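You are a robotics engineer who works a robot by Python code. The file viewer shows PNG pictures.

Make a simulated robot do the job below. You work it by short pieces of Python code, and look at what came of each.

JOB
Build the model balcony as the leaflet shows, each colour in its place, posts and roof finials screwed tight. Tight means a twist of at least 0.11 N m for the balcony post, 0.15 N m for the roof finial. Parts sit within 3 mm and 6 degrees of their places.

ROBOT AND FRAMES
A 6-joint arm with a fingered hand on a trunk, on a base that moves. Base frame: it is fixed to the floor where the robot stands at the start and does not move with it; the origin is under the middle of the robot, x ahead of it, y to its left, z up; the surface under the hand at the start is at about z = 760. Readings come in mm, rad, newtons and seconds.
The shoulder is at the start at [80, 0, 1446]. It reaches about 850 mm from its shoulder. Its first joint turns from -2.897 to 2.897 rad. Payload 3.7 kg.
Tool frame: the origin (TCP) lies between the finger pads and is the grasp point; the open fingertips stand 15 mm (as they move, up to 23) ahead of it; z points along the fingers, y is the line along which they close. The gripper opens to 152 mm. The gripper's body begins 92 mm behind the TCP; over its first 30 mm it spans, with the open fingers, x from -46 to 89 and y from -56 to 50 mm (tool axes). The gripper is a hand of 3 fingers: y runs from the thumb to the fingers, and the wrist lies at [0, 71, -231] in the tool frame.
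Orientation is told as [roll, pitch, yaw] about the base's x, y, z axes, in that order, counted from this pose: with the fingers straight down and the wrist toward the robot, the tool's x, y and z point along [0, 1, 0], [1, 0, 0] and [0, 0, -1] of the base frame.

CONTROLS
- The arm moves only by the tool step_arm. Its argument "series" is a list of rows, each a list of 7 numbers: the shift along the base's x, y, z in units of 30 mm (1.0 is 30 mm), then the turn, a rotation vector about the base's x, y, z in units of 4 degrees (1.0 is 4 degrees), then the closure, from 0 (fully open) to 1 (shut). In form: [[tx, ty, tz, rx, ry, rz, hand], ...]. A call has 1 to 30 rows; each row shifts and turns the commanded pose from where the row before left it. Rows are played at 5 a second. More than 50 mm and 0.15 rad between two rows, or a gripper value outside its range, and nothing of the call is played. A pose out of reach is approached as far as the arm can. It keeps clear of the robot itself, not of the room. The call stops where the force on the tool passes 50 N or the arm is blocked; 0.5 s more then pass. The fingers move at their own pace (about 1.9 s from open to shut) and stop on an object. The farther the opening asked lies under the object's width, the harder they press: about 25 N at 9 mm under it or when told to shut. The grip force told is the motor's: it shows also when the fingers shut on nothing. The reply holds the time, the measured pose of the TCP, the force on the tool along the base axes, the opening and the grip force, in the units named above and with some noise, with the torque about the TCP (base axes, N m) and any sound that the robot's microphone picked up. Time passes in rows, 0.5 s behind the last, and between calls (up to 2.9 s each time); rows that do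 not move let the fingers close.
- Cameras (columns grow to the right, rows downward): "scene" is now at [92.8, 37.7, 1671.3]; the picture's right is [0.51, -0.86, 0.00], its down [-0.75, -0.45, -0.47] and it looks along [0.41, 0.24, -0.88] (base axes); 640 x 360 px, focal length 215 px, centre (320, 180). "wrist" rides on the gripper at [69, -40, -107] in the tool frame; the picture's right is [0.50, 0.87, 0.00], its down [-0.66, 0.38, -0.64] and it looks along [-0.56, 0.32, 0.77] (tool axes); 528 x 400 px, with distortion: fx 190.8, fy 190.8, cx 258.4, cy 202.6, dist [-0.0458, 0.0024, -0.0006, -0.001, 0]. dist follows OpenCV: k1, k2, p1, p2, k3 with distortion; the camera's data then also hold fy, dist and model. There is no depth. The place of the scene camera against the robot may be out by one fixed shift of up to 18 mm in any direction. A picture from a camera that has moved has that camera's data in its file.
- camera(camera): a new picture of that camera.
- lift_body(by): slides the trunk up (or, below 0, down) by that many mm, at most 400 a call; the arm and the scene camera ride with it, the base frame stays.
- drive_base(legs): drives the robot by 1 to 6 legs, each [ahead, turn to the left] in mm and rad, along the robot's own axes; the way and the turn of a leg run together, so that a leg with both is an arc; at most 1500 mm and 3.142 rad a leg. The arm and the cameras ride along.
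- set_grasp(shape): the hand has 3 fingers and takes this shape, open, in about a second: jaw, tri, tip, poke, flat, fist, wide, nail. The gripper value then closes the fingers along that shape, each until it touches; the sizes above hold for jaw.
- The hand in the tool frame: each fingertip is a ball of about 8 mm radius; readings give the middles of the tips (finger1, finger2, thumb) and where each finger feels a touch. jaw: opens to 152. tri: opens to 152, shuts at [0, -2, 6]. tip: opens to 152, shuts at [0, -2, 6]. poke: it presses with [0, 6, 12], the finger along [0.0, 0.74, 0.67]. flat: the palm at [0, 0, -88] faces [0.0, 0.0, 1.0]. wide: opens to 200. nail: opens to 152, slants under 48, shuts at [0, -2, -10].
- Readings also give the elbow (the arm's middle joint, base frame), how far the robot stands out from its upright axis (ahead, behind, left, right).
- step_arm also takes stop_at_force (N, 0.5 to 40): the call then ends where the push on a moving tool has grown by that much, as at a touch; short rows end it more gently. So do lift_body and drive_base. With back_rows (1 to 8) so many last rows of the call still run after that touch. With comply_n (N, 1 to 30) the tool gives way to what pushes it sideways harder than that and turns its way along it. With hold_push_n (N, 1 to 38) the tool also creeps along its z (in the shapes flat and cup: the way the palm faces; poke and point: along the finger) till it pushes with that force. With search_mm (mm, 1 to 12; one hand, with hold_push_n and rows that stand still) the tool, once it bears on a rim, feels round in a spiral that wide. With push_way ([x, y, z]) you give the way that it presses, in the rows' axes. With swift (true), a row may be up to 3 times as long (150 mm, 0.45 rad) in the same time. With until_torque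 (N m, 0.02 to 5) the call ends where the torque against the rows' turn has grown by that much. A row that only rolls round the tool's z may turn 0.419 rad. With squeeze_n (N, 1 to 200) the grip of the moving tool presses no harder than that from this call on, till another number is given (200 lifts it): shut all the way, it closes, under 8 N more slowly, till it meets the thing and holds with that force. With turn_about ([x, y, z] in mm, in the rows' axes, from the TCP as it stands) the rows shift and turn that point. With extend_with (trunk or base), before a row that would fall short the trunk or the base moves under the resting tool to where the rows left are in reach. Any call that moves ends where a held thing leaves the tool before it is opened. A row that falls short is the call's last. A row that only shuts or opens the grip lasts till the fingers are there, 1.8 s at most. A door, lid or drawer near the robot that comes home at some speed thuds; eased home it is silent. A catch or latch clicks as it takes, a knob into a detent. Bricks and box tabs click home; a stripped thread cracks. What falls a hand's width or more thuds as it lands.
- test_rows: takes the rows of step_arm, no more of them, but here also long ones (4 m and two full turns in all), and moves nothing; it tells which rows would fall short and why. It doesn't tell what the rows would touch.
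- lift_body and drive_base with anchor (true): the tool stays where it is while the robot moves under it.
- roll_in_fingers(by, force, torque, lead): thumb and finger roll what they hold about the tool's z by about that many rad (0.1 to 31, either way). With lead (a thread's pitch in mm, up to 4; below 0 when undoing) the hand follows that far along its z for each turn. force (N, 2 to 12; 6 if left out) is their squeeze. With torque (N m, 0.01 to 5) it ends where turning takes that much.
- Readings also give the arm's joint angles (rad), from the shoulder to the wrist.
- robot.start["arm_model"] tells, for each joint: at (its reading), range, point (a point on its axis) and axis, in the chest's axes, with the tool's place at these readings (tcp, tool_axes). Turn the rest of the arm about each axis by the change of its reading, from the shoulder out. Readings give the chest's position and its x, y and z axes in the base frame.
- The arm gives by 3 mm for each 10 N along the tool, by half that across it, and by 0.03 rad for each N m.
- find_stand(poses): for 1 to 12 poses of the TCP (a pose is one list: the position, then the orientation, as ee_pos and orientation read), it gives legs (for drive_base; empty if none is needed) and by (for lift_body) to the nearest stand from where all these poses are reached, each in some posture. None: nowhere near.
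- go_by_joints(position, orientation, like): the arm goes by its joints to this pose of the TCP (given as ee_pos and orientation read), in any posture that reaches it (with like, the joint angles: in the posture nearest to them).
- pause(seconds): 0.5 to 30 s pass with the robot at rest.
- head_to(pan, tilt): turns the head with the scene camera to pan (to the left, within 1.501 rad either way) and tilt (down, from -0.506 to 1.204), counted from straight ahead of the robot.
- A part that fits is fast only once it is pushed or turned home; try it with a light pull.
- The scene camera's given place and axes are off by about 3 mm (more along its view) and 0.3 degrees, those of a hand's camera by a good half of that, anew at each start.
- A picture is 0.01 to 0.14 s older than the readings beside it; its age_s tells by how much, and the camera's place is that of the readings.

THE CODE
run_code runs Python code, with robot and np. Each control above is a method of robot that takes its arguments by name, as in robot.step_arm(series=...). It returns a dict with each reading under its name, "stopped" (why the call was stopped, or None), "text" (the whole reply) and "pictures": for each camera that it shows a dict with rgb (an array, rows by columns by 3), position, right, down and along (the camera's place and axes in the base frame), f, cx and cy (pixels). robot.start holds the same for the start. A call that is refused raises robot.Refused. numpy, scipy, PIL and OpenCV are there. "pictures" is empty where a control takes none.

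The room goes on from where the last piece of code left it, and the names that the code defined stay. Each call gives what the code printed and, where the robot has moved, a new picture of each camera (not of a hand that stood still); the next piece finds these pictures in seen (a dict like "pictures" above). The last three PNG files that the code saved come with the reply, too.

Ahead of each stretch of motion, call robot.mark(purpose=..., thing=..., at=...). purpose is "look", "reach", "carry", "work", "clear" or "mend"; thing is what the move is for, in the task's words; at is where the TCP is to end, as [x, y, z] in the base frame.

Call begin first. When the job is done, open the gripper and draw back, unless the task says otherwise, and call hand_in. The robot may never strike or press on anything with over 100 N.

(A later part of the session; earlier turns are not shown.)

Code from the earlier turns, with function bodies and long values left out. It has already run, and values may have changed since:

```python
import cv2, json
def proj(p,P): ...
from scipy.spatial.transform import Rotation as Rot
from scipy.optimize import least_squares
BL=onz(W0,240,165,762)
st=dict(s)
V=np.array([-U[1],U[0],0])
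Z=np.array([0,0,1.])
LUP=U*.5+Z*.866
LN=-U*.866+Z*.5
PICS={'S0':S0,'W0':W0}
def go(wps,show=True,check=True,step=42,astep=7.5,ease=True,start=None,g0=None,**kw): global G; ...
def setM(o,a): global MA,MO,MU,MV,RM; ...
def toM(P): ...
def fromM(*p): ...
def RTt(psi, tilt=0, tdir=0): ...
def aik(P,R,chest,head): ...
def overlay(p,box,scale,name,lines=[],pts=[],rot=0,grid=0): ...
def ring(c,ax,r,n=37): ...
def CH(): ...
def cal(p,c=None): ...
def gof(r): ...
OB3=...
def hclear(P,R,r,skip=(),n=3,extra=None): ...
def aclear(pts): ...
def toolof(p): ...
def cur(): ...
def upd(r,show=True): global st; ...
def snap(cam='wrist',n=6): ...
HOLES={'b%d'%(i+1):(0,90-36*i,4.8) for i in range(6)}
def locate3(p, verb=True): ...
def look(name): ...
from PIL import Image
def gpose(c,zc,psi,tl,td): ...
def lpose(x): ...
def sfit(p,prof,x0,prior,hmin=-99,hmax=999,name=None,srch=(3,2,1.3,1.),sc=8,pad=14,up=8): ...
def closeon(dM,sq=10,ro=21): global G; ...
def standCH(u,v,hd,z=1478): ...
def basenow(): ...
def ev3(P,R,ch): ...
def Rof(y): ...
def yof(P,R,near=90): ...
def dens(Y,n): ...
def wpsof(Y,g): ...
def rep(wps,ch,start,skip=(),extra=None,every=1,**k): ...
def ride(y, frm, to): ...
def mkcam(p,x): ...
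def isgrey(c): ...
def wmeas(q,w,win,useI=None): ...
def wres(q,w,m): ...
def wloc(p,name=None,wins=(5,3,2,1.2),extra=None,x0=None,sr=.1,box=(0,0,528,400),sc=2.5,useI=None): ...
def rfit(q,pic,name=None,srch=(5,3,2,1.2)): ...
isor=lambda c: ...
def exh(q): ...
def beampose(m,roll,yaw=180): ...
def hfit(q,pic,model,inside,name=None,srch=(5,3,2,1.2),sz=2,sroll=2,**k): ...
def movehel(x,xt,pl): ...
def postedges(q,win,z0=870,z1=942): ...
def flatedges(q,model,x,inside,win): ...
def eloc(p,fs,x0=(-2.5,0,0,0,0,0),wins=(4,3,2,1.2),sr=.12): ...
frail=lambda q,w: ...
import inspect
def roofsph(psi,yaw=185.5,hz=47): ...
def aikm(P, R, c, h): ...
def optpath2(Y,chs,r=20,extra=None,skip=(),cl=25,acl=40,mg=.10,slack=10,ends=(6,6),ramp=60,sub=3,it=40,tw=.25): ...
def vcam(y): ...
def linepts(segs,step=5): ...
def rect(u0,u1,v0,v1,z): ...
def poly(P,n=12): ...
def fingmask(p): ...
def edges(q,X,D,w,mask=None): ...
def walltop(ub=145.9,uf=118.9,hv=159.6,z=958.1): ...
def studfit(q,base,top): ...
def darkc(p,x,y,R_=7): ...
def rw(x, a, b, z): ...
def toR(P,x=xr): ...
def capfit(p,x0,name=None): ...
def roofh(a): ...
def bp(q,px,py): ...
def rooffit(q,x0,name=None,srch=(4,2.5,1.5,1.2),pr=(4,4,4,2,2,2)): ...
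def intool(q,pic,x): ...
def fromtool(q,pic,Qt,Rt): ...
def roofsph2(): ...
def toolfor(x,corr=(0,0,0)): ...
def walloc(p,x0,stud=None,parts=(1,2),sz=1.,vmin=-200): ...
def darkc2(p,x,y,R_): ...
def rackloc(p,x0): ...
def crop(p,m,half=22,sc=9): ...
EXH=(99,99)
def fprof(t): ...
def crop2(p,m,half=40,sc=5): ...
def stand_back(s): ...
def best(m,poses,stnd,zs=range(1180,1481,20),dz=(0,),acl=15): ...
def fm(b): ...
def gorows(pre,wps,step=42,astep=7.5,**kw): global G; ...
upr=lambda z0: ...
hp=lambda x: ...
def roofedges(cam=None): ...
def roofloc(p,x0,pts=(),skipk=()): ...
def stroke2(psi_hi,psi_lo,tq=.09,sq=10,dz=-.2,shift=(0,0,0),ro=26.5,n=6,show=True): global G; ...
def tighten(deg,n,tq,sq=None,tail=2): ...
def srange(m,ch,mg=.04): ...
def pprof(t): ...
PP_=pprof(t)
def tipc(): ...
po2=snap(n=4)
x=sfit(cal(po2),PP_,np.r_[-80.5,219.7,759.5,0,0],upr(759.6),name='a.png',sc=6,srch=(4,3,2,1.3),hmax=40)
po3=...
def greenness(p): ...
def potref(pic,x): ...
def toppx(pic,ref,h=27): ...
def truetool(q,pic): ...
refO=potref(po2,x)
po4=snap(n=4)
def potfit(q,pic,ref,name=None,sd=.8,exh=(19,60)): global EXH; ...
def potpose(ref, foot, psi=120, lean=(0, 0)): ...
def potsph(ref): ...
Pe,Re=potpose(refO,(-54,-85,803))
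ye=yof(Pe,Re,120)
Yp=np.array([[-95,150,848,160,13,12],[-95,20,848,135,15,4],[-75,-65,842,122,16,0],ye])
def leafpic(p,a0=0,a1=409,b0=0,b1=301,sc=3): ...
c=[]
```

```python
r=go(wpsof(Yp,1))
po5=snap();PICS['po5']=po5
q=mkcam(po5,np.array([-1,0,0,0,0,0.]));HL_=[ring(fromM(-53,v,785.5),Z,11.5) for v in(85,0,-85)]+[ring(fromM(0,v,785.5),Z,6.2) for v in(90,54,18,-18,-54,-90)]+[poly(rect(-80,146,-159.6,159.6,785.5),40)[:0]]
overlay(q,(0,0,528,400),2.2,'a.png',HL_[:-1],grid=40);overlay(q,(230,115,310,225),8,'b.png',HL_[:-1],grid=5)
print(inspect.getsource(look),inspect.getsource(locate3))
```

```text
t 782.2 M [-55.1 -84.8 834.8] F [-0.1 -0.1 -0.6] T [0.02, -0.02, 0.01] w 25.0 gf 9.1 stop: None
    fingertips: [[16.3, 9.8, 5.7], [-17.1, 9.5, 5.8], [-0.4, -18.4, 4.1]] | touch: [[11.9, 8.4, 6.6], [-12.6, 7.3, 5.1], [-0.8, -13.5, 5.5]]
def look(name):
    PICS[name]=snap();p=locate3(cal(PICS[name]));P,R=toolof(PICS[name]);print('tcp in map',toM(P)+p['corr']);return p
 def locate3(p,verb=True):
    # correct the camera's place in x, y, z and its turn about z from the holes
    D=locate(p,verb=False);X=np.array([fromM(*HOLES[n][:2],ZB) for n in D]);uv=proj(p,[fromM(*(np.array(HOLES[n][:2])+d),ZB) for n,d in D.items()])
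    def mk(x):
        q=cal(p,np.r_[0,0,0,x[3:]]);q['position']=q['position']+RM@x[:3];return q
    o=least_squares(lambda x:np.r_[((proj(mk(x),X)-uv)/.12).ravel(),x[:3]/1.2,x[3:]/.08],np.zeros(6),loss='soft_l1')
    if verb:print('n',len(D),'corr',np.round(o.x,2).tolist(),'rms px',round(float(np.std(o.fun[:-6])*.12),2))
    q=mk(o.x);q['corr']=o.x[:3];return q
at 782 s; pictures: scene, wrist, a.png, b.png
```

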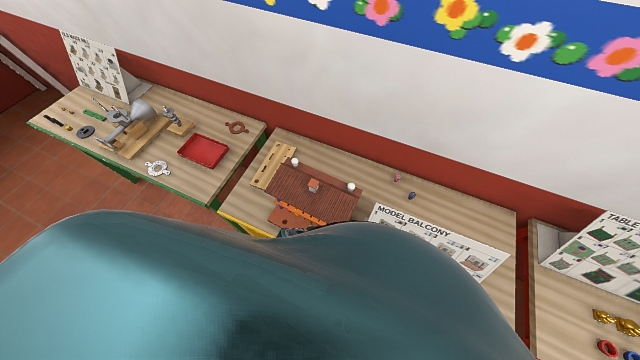

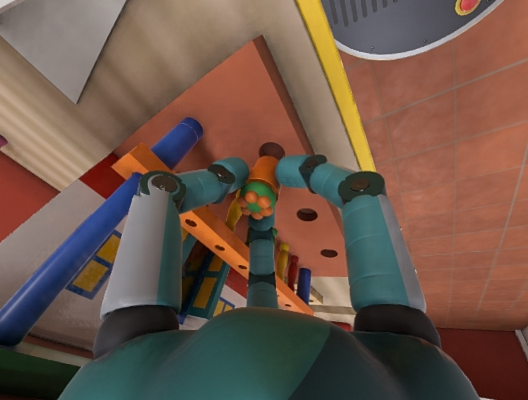

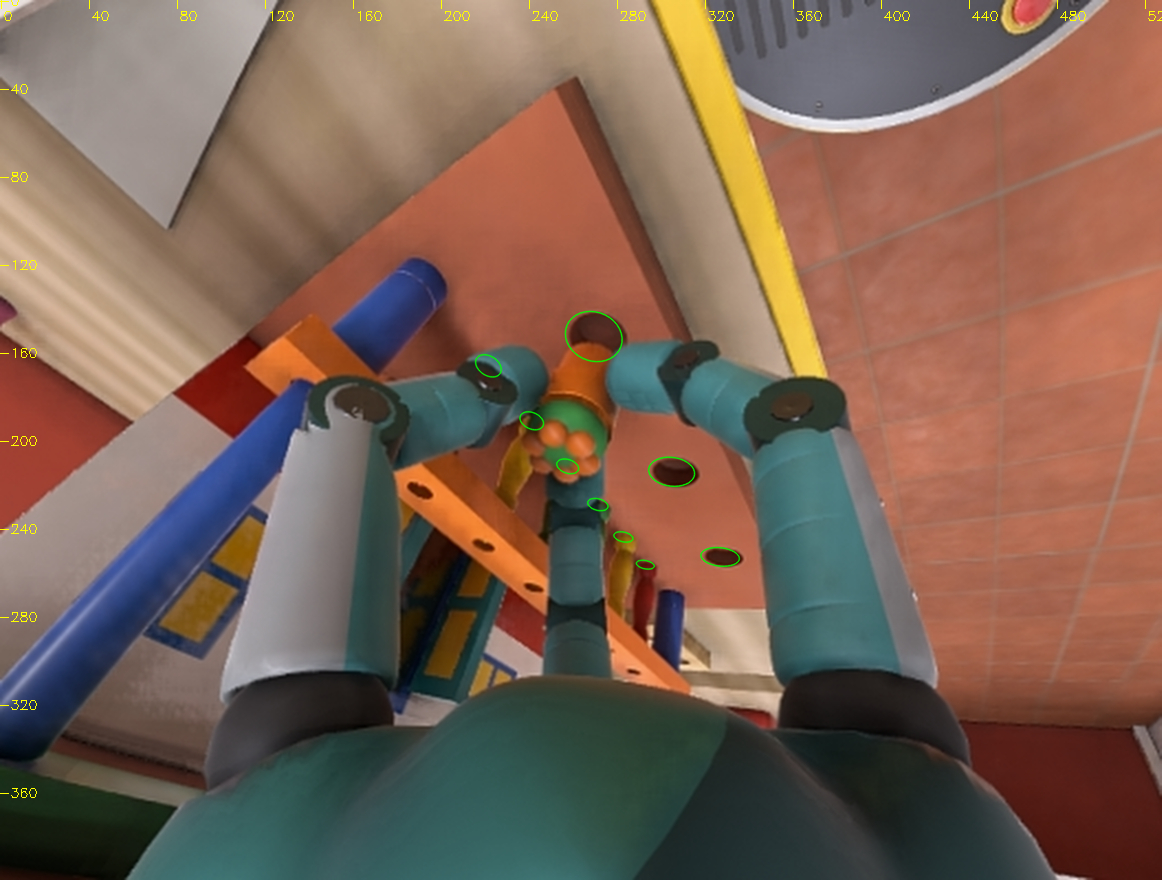

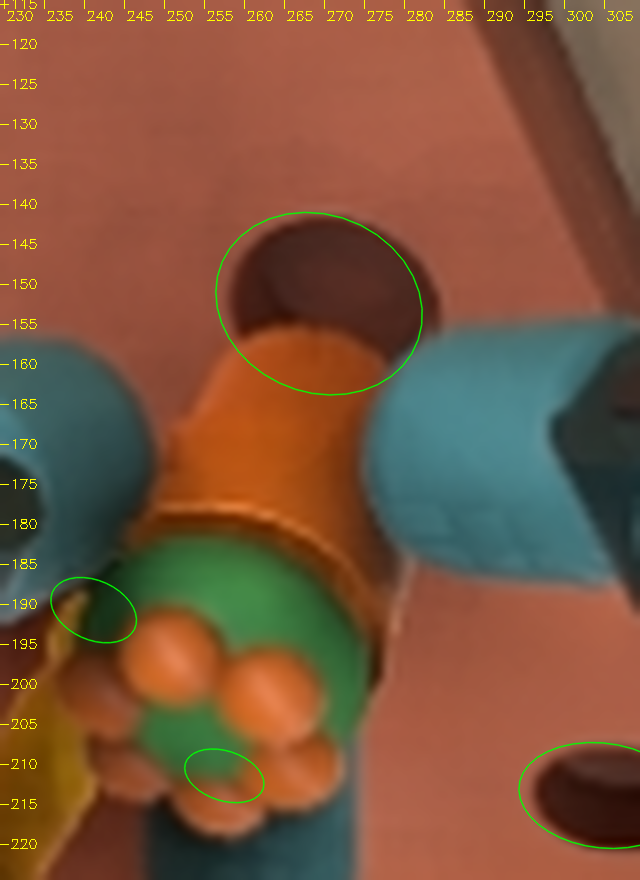

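```python
def holeloc(p,x0,vs=(85,0,-85),xp=None,base=True):
    X=[];D=[];K=[]
    for k,v in enumerate(vs):
        for t in np.linspace(0,2*np.pi,48,endpoint=False):n=np.array([np.cos(t),np.sin(t),0]);X.append(fromM(np.array([-53,v,785.5])+11.5*n));D.append(RM@[-n[1],n[0],0]);K.append(k)
    X,D,K=np.array(X),np.array(D),np.array(K);mk=fingmask(p);x=np.array(x0,float);im=p['rgb'].astype(float)
    m2=np.zeros(mk.shape,np.uint8);cv2.fillPoly(m2,[np.array([[252,163],[257,153],[268,152],[282,158],[284,222],[234,222],[234,185]])],1);mk|=m2>0
    for w in (4,3,2,1.2):
        q=mkcam(p,x);tg,N,ok=edges(q,X,D,w,mk)
        def f(x):
            q=mkcam(p,x);return np.r_[((proj(q,X[ok])-tg[ok])*N[ok]).sum(1)/.7,(x[:3]-x0[:3])/[3,3,1.5],x[3:6]/.12]
        o=least_squares(f,x,loss='soft_l1',f_scale=.8);x=o.x
    print('corr',np.round(x,2).tolist(),{int(vs[k]):(int((K[ok]==k).sum()),round(float(o.fun[:ok.sum()][K[ok]==k].mean()*.7),2),round(float(o.fun[:ok.sum()][K[ok]==k].std()*.7),2)) for k in np.unique(K[ok])},'sd',np.round(np.sqrt(np.diag(np.linalg.inv(o.jac.T@o.jac))),2).tolist())
    q=mkcam(p,x);q['corr']=x[:3];q['x']=x;return q
qh=holeloc(po5,np.array([0,-1,0,0,0,0.]));overlay(qh,(230,115,345,265),6,'b.png',HL_[:3],grid=10)
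xo=potfit(qh,po5,refO,'a.png',exh=(14,60));print(toM(truetool(qh,po5)[0]),toM(cur()[0]))
```

```text
corr [0.45, -1.24, -0.05, -0.02, -0.07, 0.11] {85: (48, -0.12, 0.15), 0: (48, -0.07, 0.1), -85: (23, 0.03, 0.13)} sd [0.55, 0.31, 0.56, 0.11, 0.14, 0.13]
foot [-54.  -84.9 804.4] lean [0.2 0.1] n 36 / 177 rms px 0.21 sd [0.33, 0.27, 0.58, 0.5, 0.49]  [ 0.2  0.2 -0.  -0.  -0. ]
  top shift [ 1.2 -0.3] cc 0.96 turn -1.9 tilt in hand 16.7 dir -150 q25 [-0.1 -0.4  7.2]
[-56.3 -84.5 836.2] [-55.1 -84.8 834.8]
at 782 s; pictures: b.png, a.png
```

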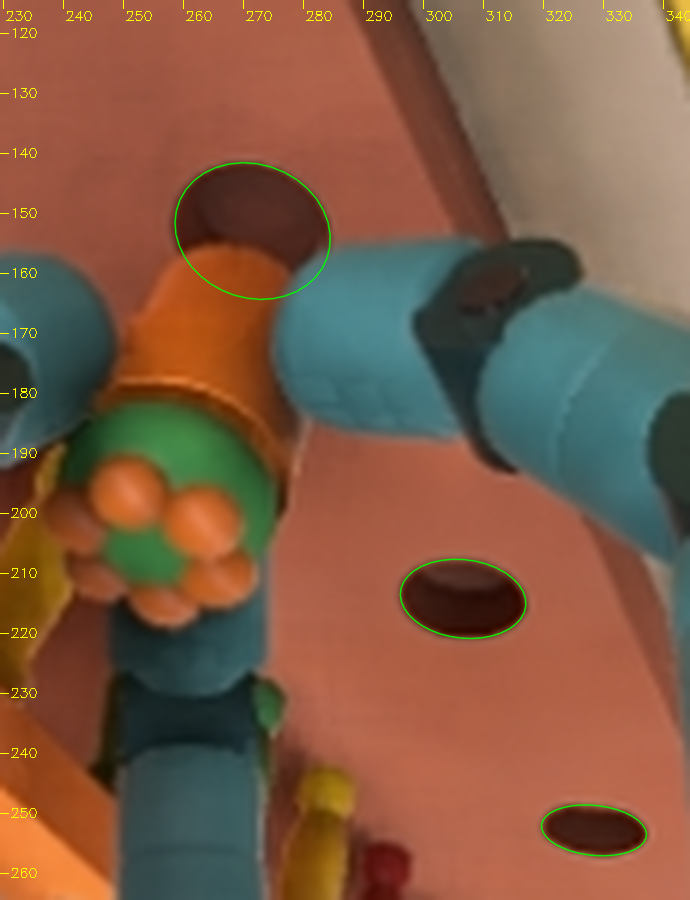

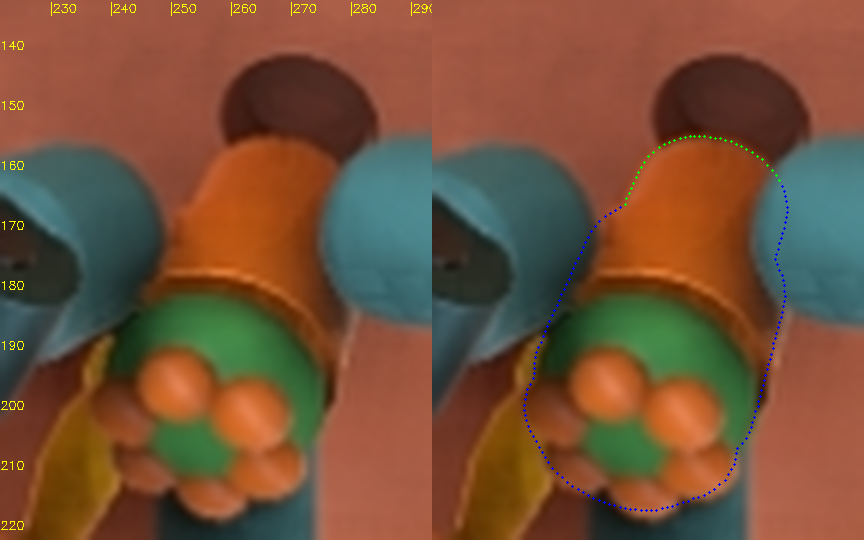

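```python
def lower(d,down,f=2.5):
    n=int(np.ceil((down-12)/3.));rows=[[*(RM@np.array([*d,-3.])/30).tolist(),0,0,0,1]]+[[0,0,-4.5/30,0,0,0,1]]*2+[[0,0,-(down-12)/n/30,0,0,0,1]]*n
    return upd(robot.step_arm(series=rows,stop_at_force=f))
r=lower((1.0,-.1),32.5)
po6=snap();PICS['po6']=po6
qh6=holeloc(po6,qh['x'],vs=(85,0));xo=potfit(qh6,po6,refO,'a.png',exh=(14,60));overlay(qh6,(220,125,310,225),8,'b.png',HL_[:3],grid=10)
```

```text
t 784.8 M [-55.4 -84.6 807.2] F [0.6 0.3 1.6] T [0.01, 0.03, 0.01] w 24.6 gf 8.9 stop: stopped in row 10: the force on the tool changed by as much as was asked; the commanded pose now lies on the row's line, as far along as the tool got
    fingertips: [[16.3, 9.8, 5.7], [-17.1, 9.5, 5.8], [-0.4, -18.4, 4.1]] | touch: [[13.2, 7.1, 9.0], [-11.4, 6.4, 4.6], [-0.7, -13.2, 4.5]] | stopped in row 10: the force on the tool changed by as much as was asked; the commanded pose now lies on the row's line, as far along as the tool got
corr [1.49, -2.05, -0.6, -0.01, -0.04, 0.05] {85: (48, -0.05, 0.11), 0: (48, 0.04, 0.12)} sd [0.6, 0.77, 0.76, 0.11, 0.12, 0.12]
foot [-52.3 -85.  776.5] lean [-2.1 -0.6] n 15 / 175 rms px 0.53 sd [0.45, 0.37, 0.62, 0.7, 0.65]  [-0.1  0.2 -0.3 -0.  -0. ]
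  top shift [ 1.5 -0.2] cc 0.98 turn -1.9 tilt in hand 14.4 dir -147 q25 [-0.3 -0.4  7.1]
at 785 s; pictures: scene, wrist, a.png, b.png
```

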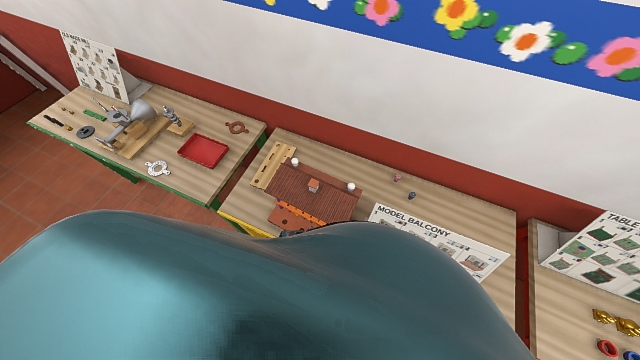

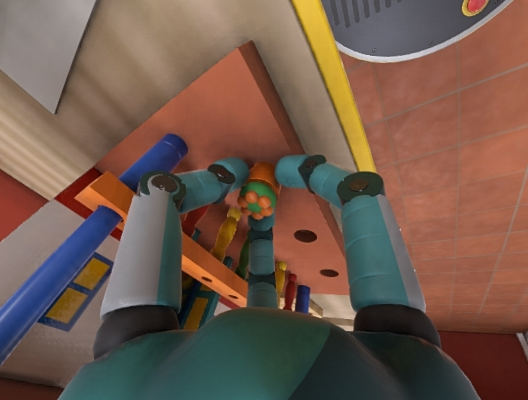

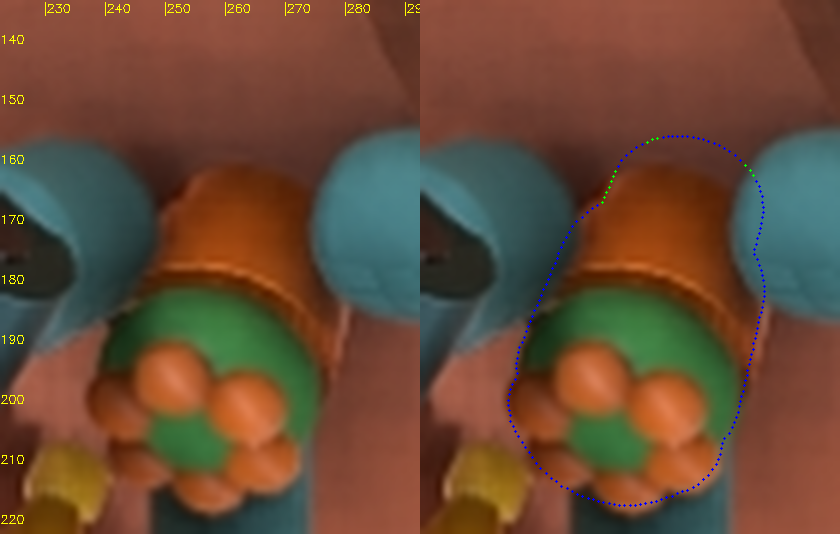

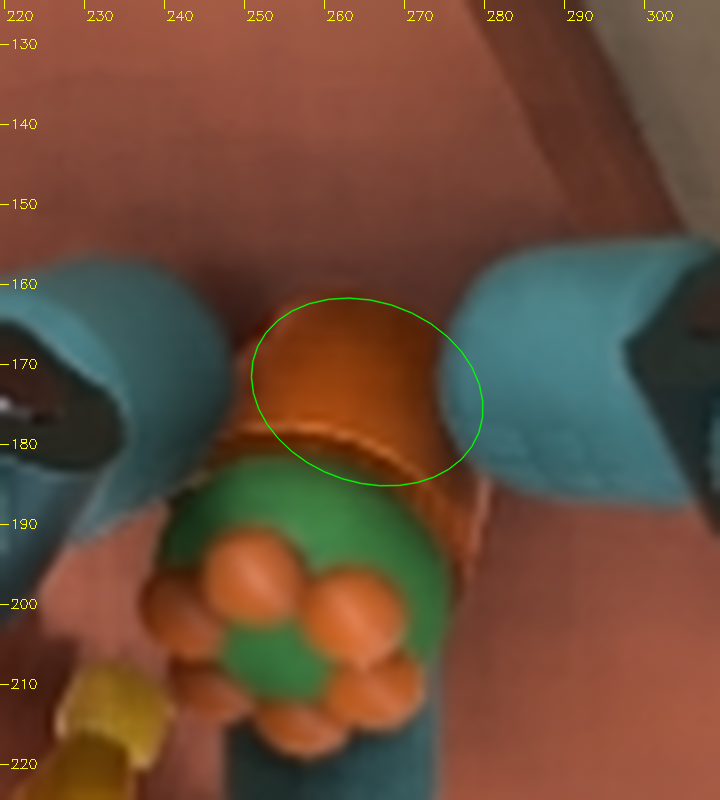

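```python
robot.mark(purpose='clear',thing='orange flower pot',at=(cur()[0]+[0,0,35]).tolist())
g=gof(27.5)
r=upd(robot.step_arm(series=[[0,0,1.2/30,0,0,0,g],[0,0,2/30,0,0,0,g]]));G=g
po7=snap();PICS['po7']=po7
qh7=holeloc(po7,qh6['x'],vs=(85,0))
def seated(q,pic,ref,v,name):
    px,cc,an=toppx(pic,ref);o=least_squares(lambda x:proj(q,fromM(-53+x[0]*.866,v-x[0]*.5,x[1]+38))[0]-px,[0,774.]);print('side offset at top %.1f, foot z %.1f'%tuple(o.x),'cc %.2f'%cc)
    overlay(q,(220,125,310,225),8,name,[ring(fromM(-53,v,785.5),Z,11.5),ring(fromM(-53,v,o.x[1]+31),Z,13),ring(fromM(-53,v,o.x[1]+16.7),Z,13)],grid=10)
seated(qh7,po7,refO,-85,'a.png')
```

```text
t 785.7 M [-55.1 -85.  809.5] F [-0.9  0.   0.4] T [0.02, 0.0, -0.01] w 30.2 gf 0.0 stop: None
    fingertips: [[20.2, 10.6, 5.0], [-20.7, 10.9, 6.5], [-0.7, -22.5, 5.4]]
corr [1.04, -1.78, -0.36, -0.02, -0.0, 0.02] {85: (48, -0.09, 0.11), 0: (48, 0.02, 0.1)} sd [0.56, 0.75, 0.75, 0.11, 0.11, 0.11]
side offset at top 1.3, foot z 774.1 cc 0.98
at 786 s; pictures: scene, wrist, a.png
```

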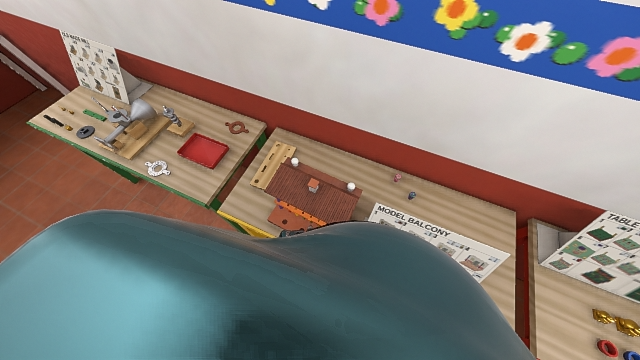

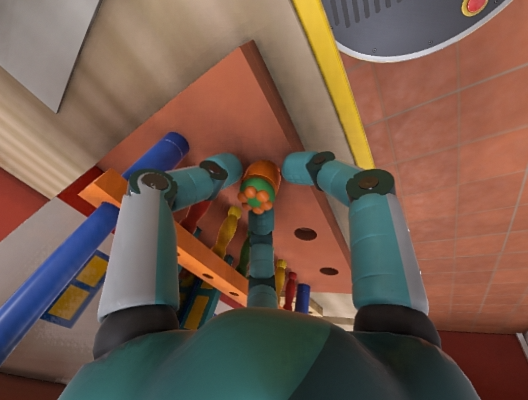

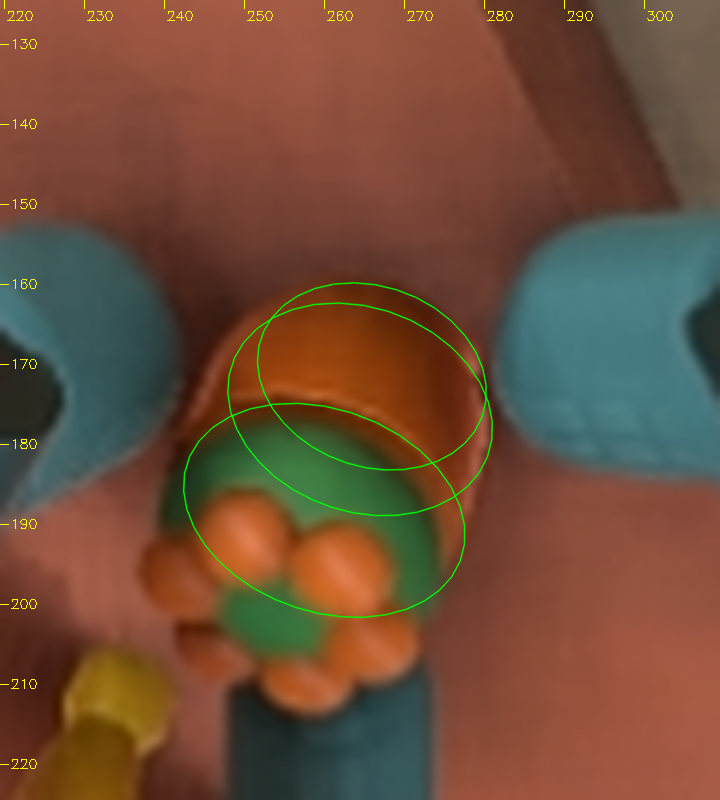

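```python
OB3['orangeP']=('c',(-53,-85),13.2,773,821)
for s in (75,85,95,105):
    S_=stand_back(-s);print('fwd',s,np.round(S_),'holes',[[ev3(*gpose((-53,v),z,120,16.5,0),standCH(*S_,z=1478.5)) for z in(801,832)] for v in(85,0)])
    for nm,m in(('pink',(384.2,-285)),('purple',(325.7,-373.3))):
        out=[]
        for zc in range(1320,1441,10):
            for ps in range(50,135,5):
                P,R=gpose(m,784.5,ps,20,ps-120);c,h=standCH(*S_,z=zc);q,mg,pts=aik(P,R,c,h)
                if q is not None and mg>.1:out.append((aclear(pts)[0],zc,ps,round(float(mg),2),hclear(P,R,29,skip=(nm,'table'),n=1)[0][:2]))
        print('   ',nm,sorted(out)[::-1][:4])
```

```text
fwd 75 [-249. -210.   -4.] holes [['0.25/e77/l279', '0.10/e77/l266'], ['0.15/e79/l236', '0.04/e79/l234']]
    pink [(31, 1370, 100, 0.11, (14, 'room')), (29, 1380, 105, 0.11, (18, 'room')), (28, 1330, 85, 0.11, (5, 'room')), (25, 1340, 90, 0.17, (8, 'room'))]
    purple [(24, 1380, 75, 0.12, (46, 'pink')), (21, 1390, 80, 0.15, (43, 'pink')), (20, 1350, 65, 0.15, (52, 'pink')), (18, 1400, 85, 0.16, (41, 'pink'))]
fwd 85 [-239. -211.   -4.] holes [['0.24/e73/l274', '0.09/e74/l261'], ['0.13/e78/l229', '0.02/e78/l226']]
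    pink [(35, 1370, 95, 0.12, (11, 'room')), (33, 1380, 100, 0.14, (14, 'room')), (32, 1400, 110, 0.12, (22, 'room')), (31, 1390, 105, 0.14, (18, 'room'))]
    purple [(31, 1380, 70, 0.11, (48, 'pink')), (26, 1390, 75, 0.15, (46, 'pink')), (26, 1350, 60, 0.14, (55, 'pink')), (23, 1400, 80, 0.16, (43, 'pink'))]
fwd 95 [-229. -211.   -4.] holes [['0.22/e68/l270', '0.08/e70/l255'], ['0.11/e76/l222', '0.00/e77/l219']]
    pink [(41, 1370, 90, 0.12, (8, 'room')), (37, 1380, 95, 0.15, (11, 'room')), (35, 1410, 110, 0.12, (22, 'room')), (35, 1390, 100, 0.16, (14, 'room'))]
    purple [(33, 1390, 70, 0.13, (48, 'pink')), (31, 1350, 55, 0.11, (59, 'pink')), (29, 1400, 75, 0.16, (46, 'pink')), (27, 1360, 60, 0.17, (55, 'pink'))]
fwd 105 [-219. -212.   -4.] holes [['0.21/e64/l266', '0.06/e67/l250'], ['0.09/e74/l215', '-0.02/e76/l211']]
    pink [(45, 1370, 85, 0.12, (5, 'room')), (42, 1380, 90, 0.15, (8, 'room')), (39, 1390, 95, 0.17, (11, 'room')), (38, 1420, 110, 0.13, (22, 'room'))]
    purple [(40, 1390, 65, 0.12, (52, 'pink')), (36, 1400, 70, 0.15, (48, 'pink')), (32, 1410, 75, 0.17, (46, 'pink')), (31, 1360, 55, 0.15, (59, 'pink'))]
at 786 s; pictures: none, as the robot has not moved
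```

```python
S5=stand_back(-85);bn=basenow();to=(S5[0],S5[1],np.radians(S5[2]))
Ph,Rh=gpose((384.2,-285),784.5+78,110,20,-10);yh=yof(Ph,Rh,near=110);ypre=ride(yh,to,bn);print(np.round(ypre,1),ev3(fromM(ypre[:3]),Rof(ypre),CH()))
y0=yof(*cur(),near=120);ys=y0+[-3,0,30,0,0,0];print(np.round(y0,1))
Y=[ys,[-85,-85,900,135,10,0],[-80,-85,990,160,3,0],[0,-90,1045,165,2,0],[120,-110,1050,150,6,0],[230,-190,990,130,12,-2],ypre]
Yk=optpath2(dens(Y,11),CH(),r=29,cl=24,acl=35,mg=.09,slack=9,ends=(4,18),it=30,tw=.3,ramp=50)
print(np.round(Yk).astype(int))
rep(wpsof(Yk,gof(29)),CH(),cur(),every=2,g0=gof(28))
```

```text
[ 297.3 -279.4  868.1  110.    19.7   -3.5] 0.09/e302/l53
[-55.1 -85.  809.5 120.   16.5   0. ]
cost 5.9 in 25 s, 29 it
[[ -58  -85  840  120   17    0]
 [ -85  -92  897  127   13    0]
 [ -91 -100  950  133   10    1]
 [ -69 -107  995  137    7    1]
 [ -16 -119 1025  139    6    1]
 [  51 -137 1041  139    5    0]
 [ 118 -161 1042  136    6    0]
 [ 176 -187 1019  131    7    0]
 [ 223 -216  976  125   10   -1]
 [ 262 -247  924  118   14   -2]
 [ 297 -279  868  110   20   -3]]
0 [-57, -85, 832, 120, 17, 0] lim 0.32 dq 0.00 e63 (110, 'roofP') [(8, 'orangeP', 'f0_2'), (16, 'railP', 'f1_1')]
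2 [-86, -93, 906, 128, 12, 1] lim 0.14 dq 0.19 e53 (175, 'roofP') [(25, 'roofP', 'f2_1'), (36, 'beamP', 'f2_1')]
4 [-78, -104, 984, 136, 8, 1] lim 0.08 dq 0.26 e42 (232, 'roofP') [(27, 'roofP', 'f2_2'), (43, 'beamP', 'f2_2')]
6 [-12, -119, 1026, 139, 6, 1] lim 0.17 dq 0.20 e58 (230, 'roofP') [(38, 'roofP2', 'f2_2'), (43, 'roofP', 'f0_2')]
8 [64, -141, 1041, 138, 5, 0] lim 0.25 dq 0.12 e109 (200, 'roofP') [(46, 'roofP3', 'f1_2'), (48, 'roofP2', 'f0_2')]
10 [139, -170, 1038, 134, 6, 0] lim 0.36 dq 0.12 e162 (168, 'roofP') [(26, 'finR', 'f1_2'), (36, 'leaf', 'f0_2')]
12 [202, -201, 999, 128, 9, -1] lim 0.57 dq 0.16 e197 (154, 'leaf') [(27, 'leaf', 'f0_1'), (42, 'roofP', 'f0_2')]
14 [249, -236, 943, 120, 13, -2] lim 0.81 dq 0.19 e226 (103, 'leaf') [(62, 'leaf', 'cam'), (64, 'roofP', 'f0_1')]
16 [289, -271, 882, 112, 18, -3] lim 0.33 dq 0.32 e277 (58, 'leaf') [(73, 'leaf', 'neck'), (77, 'finR', 'neck')]
17 [297, -279, 868, 110, 20, -3] lim 0.09 dq 0.25 e302 (54, 'leaf') [(69, 'leaf', 'neck'), (72, 'finR', 'neck')]
at 786 s; pictures: none, as the robot has not moved
```

```python
P,R=cur();g=gof(28.5)
robot.mark(purpose='reach',thing='pink flower pot',at=gpose((384.2,-285),784.5,110,20,-10)[0].tolist())
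r=gorows([(P+[0,0,11],R,g)],wpsof(Yk,gof(29.5)),step=40)
if r and not r['stopped']:
    r=upd(robot.drive_base(legs=[[85,0]]));print(np.round(basenow(),3))
    pk1=snap();PICS['pk1']=pk1
    x=sfit(cal(pk1),PP_,np.r_[384.2,-285,759,0,0],upr(759.5),name='b.png',sc=7,srch=(6,4,3,2,1.3),hmax=40);print(tipc(),np.round(yof(*cur()),1))
```

```text
t 790.7 M [ 296.6 -279.6  867.4] F [0.4 0.6 0.4] T [-0.01, 0.0, -0.01] w 44.2 gf 0.1 stop: None
    fingertips: [[25.5, 15.3, 6.5], [-25.9, 15.1, 6.4], [0.0, -29.9, 6.3]]
t 792.3 M [ 383.7 -284.   865.9] F [ 1.2 -0.1 -0.6] T [0.03, -0.0, -0.01] w 44.2 gf 0.1 stop: None
    fingertips: [[25.5, 15.3, 6.5], [-25.9, 15.1, 6.4], [0.0, -29.9, 6.3]]
[-245.9 -210.5   -0.1]
foot [ 384.9 -285.4  759.5] lean [-0.  -0.2] n 70 / 122 rms px 0.43 sd [0.24, 0.2, 0.5, 0.28, 0.4] prior [0.1, -0.1, -0.7]
[ 385.7 -284.3  860.3] [ 383.7 -284.   865.9  110.5   19.6   -3.7]
at 792 s; pictures: scene, wrist, b.png
```

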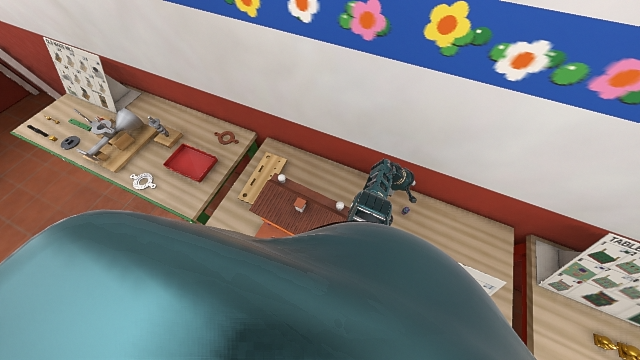

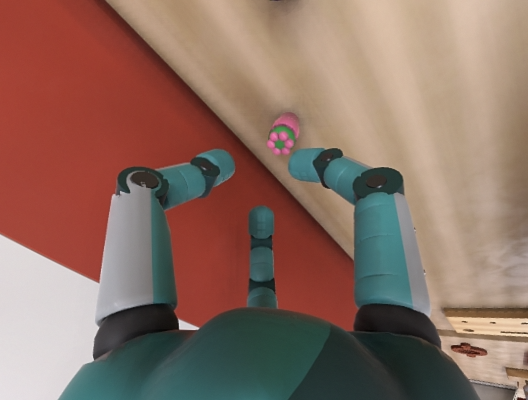

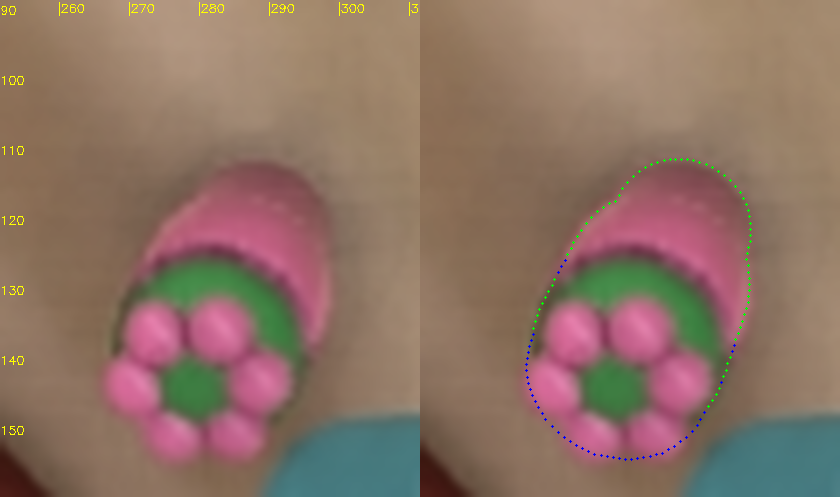

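```python
c,h=CH();print(toM(c));q_,mg,pts=aik(cur()[0]-[0,0,75],cur()[1],c-[0,0,75],h);print(mg,aclear(pts))
r=upd(robot.lift_body(by=-74.5))
pk2=snap(n=4);PICS['pk2']=pk2;x=sfit(cal(pk2),PP_,np.r_[384.9,-285.4,759.5,0,0],upr(759.6),name='a.png',sc=6,srch=(4,3,2,1.3),hmax=40);d=x[:2]-tipc()[:2];print(d,tipc())
refK=potref(pk2,x)
if np.linalg.norm(d)<3.5 and not r['stopped']:
    r=closeon([*d,np.clip(x[2]+26.3-tipc()[2],-1.5,1.5)],sq=9,ro=27)
    pk3=snap(n=4);PICS['pk3']=pk3;xo=potfit(cal(pk3),pk3,refK,'b.png')
```

```text
[-238.5 -209.1 1476. ]
0.09399285441360355 (35, 'leaf')
t 793.7 M [ 380.7 -283.6  794. ] F [-0.1  0.5 -0.4] T [0.01, -0.03, 0.02] w 44.2 gf 0.0 stop: None
    fingertips: [[25.5, 15.3, 6.5], [-25.9, 15.1, 6.4], [0.0, -29.9, 6.3]]
foot [ 384.2 -285.6  759.8] lean [-0.3 -0. ] n 114 / 175 rms px 0.46 sd [0.35, 0.24, 0.52, 0.46, 0.26] prior [0.5, -0.9, -0.2]
[ 1.4 -1.6] [ 382.7 -284.   788.4]
t 795.9 M [ 382.6 -285.6  792.5] F [-0.2  0.6  0.3] T [0.02, 0.02, 0.01] w 26.5 gf 8.6 stop: None
    fingertips: [[16.7, 10.1, 6.4], [-15.5, 8.9, 5.9], [0.6, -21.3, 5.0]] | touch: [[12.7, 7.9, 7.2], [-11.0, 5.8, 5.6], [-0.3, -14.8, 3.9]]
foot [ 388.2 -287.1  758.3] lean [-7.9 -2.3] n 44 / 168 rms px 0.30 sd [0.44, 0.24, 0.65, 0.5, 0.42]  [ 1.7 -0.  -0.2 -0.1 -0.1]
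  top shift [ 2.4 -2.4] cc 0.95 turn -1.2 tilt in hand 13.4 dir -133 q25 [ 1.8 -1.3  9.7]
at 796 s; pictures: scene, wrist, a.png, b.png
```

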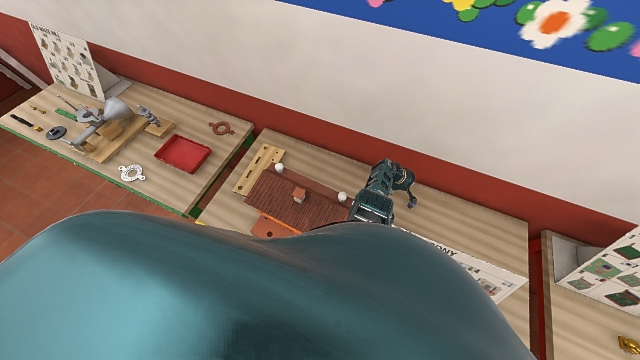

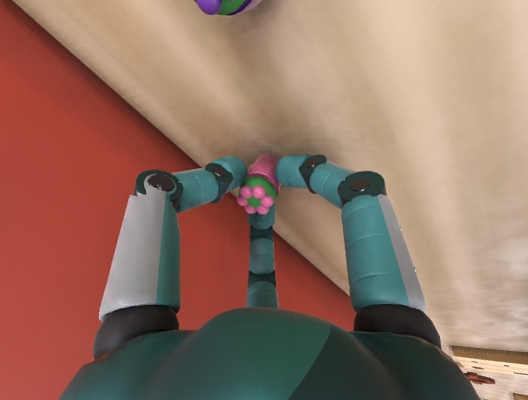

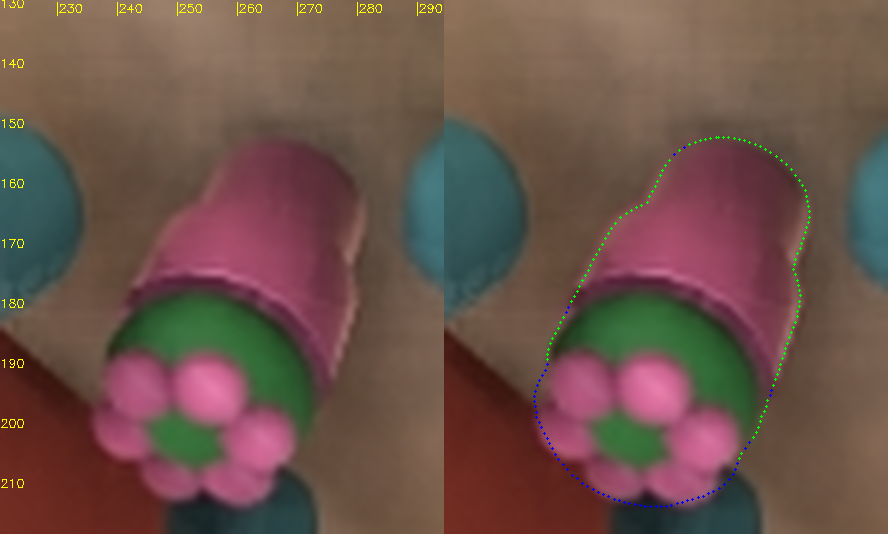

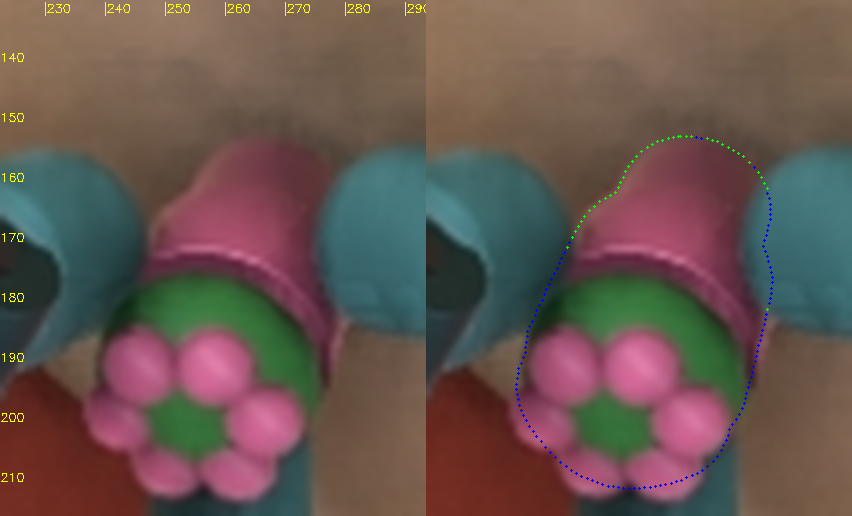

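```python
P2,R2=toolof(pk2);dP=RM@np.array([1.4,-1.6,-1.5]);print(refK['q25'],R2.T@dP)
refK['q25']=refK['q25']-R2.T@dP;refK.pop('axn',None)
xo=potfit(cal(pk3),pk3,refK,'b.png',sd=1.0)
P,R=potpose(refK,(-53,85,803));print(np.round(yof(P,R,120),1),hclear(P,R,20,n=3))
```

```text
[ 0.4 -1.3  9.9] [-0.2 -1.7  2. ]
foot [ 393.2 -282.5  761.7] lean [-17.7 -10.7] n 34 / 152 rms px 0.37 sd [0.51, 0.39, 0.76, 0.48, 0.42]  [-0.6 -1.3  0.2 -0.1 -0. ]
  top shift [ 2.4 -2.4] cc 0.95 turn -1.2 tilt in hand 14.3 dir -77 q25 [ 0.  -0.9  8.1]
[-54.1  87.7 835.6 121.9   4.6 -13.6] [(-7, 'roofP', 'body'), (4, 'beamP', 'body'), (9, 'railP', 'f1_1')]
at 796 s; pictures: b.png
```

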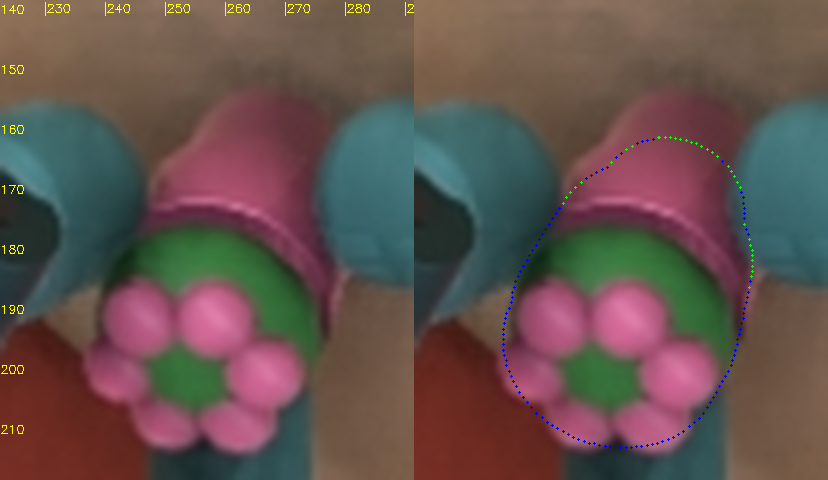

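```python
a=np.hstack([cv2.resize(x_['rgb'][140:225,225:295],None,fx=9,fy=9,interpolation=cv2.INTER_LANCZOS4) for x_ in(pk2,pk3)]);Image.fromarray(a).save('a.png')
def topaff(pic,ref,h=27):
    c=ref['c'];x0,y0=int(c[0])-h,int(c[1])-h;T=cv2.GaussianBlur(ref['g'][y0:y0+2*h,x0:x0+2*h],(0,0),.8);I=cv2.GaussianBlur(greenness(pic),(0,0),.8)
    px,cc,an=toppx(pic,ref);W=np.array([[1,0,x0+px[0]-c[0]],[0,1,y0+px[1]-c[1]]],np.float32);cc,W=cv2.findTransformECC(T,I,W,cv2.MOTION_AFFINE,(3,200,1e-7),None,1)
    return np.round(W[:,:2],3).tolist(),np.round(W@np.r_[c-[x0,y0],1]-c,1),round(cc,3)
print(topaff(pk3,refK),topaff(po3,refO),topaff(po5,refO))
```

```text
([[1.062000036239624, 0.050999999046325684], [-0.017999999225139618, 1.0529999732971191]], array([ 2.2, -1.9]), 0.967) ([[1.0, -0.009999999776482582], [0.009999999776482582, 1.024999976158142]], array([1.5, 0.1]), 0.971) ([[1.0180000066757202, 0.050999999046325684], [-0.02500000037252903, 1.0329999923706055]], array([ 1.2, -0.1]), 0.965)
at 796 s; pictures: a.png
```

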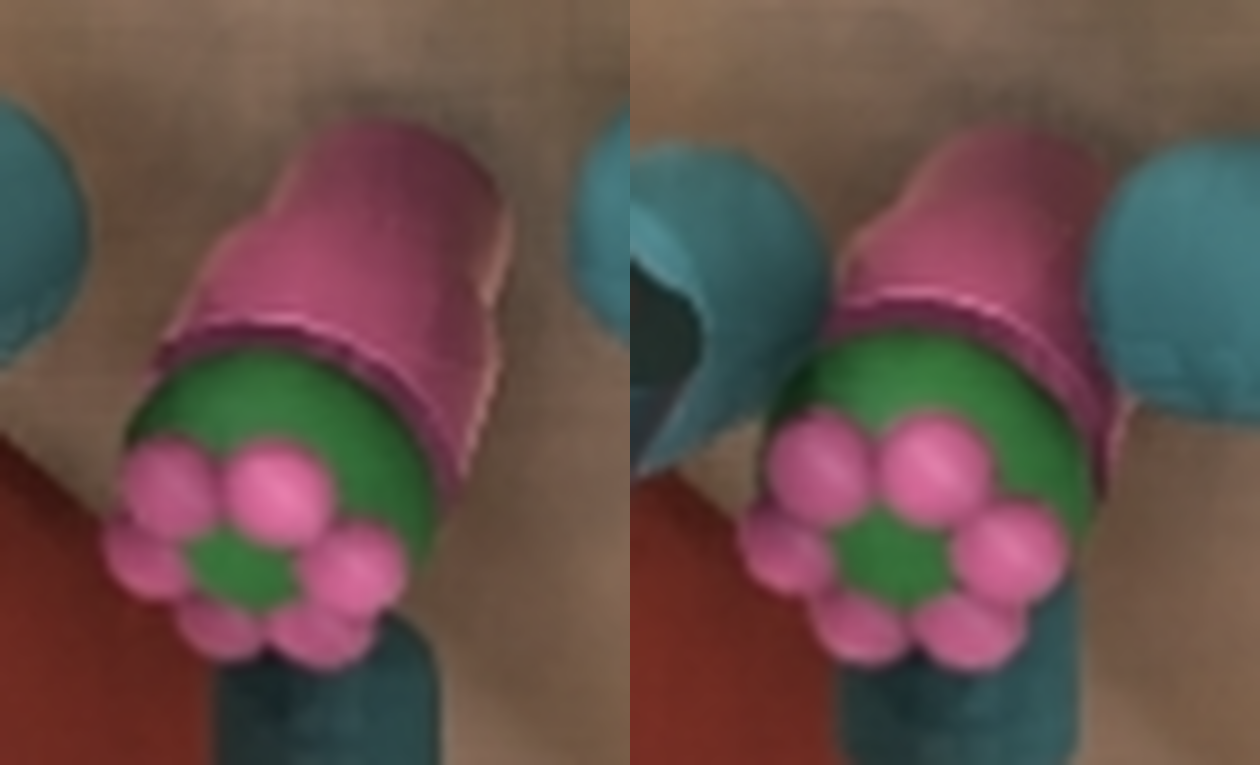

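```python
def tipcentre(tp):
    tp=np.array(tp)[:,:2];return least_squares(lambda x:np.linalg.norm(tp-x[:2],axis=1)-x[2],[0,0,20.]).x[:2]
def potfit2(q,pic,ref,x0=None,name=None,exh=(19,60),tips=None,sh=3.):
    global EXH
    import io,contextlib
    P,R=truetool(q,pic);A,dc,cc=topaff(pic,ref);px=ref['c']+dc;sc=np.hypot(A[0][0],A[1][0]);dep=ref['dep']/sc
    tc=tipcentre(st['fingertips'] if tips is None else tips)+[-.5,-1.3]
    if x0 is None:ax=R@ref['axn'];a=ax@RM;x0=np.r_[toM(P+R@ref['foot']),np.arctan2(a[0],a[2]),np.arctan2(a[1],a[2])]
    def pr(x):
        B,Rr=lpose(x);b=R.T@(B-P);a=R.T@Rr[:,2];s_=(5.6-b[2])/a[2];T_=B+38*Rr[:,2]
        return np.r_[((b+s_*a)[:2]-tc)/.9,(s_-ref['hg'])/sh,((T_-q['position'])@q['along']-dep)/1.5,np.tile((proj(q,T_)[0]-px)/.6,12)]
    EXH=exh
    with contextlib.redirect_stdout(io.StringIO()) as so: x=sfit(q,PP_,x0,pr,hmax=30,name=name,sc=6,srch=(2.5,2,1.5,1.2))
    EXH=(99,99);print(so.getvalue().split('prior')[0],np.round(pr(x)[:6],1));B,Rr=lpose(x);ax=R.T@Rr[:,2];ref['axn']=ax;ref['foot']=R.T@(B-P)
    print('  top shift',dc,'scale %.3f cc %.2f'%(sc,cc),'tilt in hand %.1f'%np.degrees(np.arccos(-ax[2])),'dir %.0f'%np.degrees(np.arctan2(ax[1],ax[0])),'foot',ref['foot'],'grip h %.1f'%((5.6-ref['foot'][2])/ax[2]));return x
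def setdep(ref,pic,x,hg): q=cal(pic);B,Rr=lpose(x);ref['dep']=(B+38*Rr[:,2]-q['position'])@q['along'];ref['hg']=hg
setdep(refK,pk2,x,26.5);print(refK['dep'])
xo=potfit2(cal(pk3),pk3,refK,np.r_[388.2,-287.1,758.3,np.radians([-7.9,-2.3])],'b.png')
B,Rr=lpose(xo);overlay(cal(pk3),(225,140,295,225),9,'a.png',[ring(B+h*Rr[:,2],Rr[:,2],r_) for h,r_ in((31,12.6),(42.3,8),(0,10.4))])
B,Rr=lpose(x);overlay(cal(pk2),(225,140,295,225),9,'c.png',[ring(B+h*Rr[:,2],Rr[:,2],r_) for h,r_ in((31,12.6),(42.3,8),(0,10.4))])
P,R=potpose(refK,(-53,85,803));print(np.round(yof(P,R,120),1),hclear(P,R,20,n=3))
```

```text
130.86724212551528
foot [ 385.9 -288.3  761.7] lean [-8.8 -3.2] n 43 / 172 rms px 0.23 sd [0.71, 0.35, 1.07, 0.62, 0.54]  [ 3.5  0.5 -0.4  0.6 -0.  -0. ]
  top shift [ 2.2 -1.9] scale 1.062 cc 0.97 tilt in hand 13.0 dir -128 foot [ 7.2  2.  30.1] grip h 25.2
[-52.3  89.5 833.7 120.7  12.1  -4.8] [(6, 'roofP', 'body'), (12, 'railP', 'f1_1'), (15, 'beamP', 'body')]
at 796 s; pictures: b.png, a.png, c.png
```

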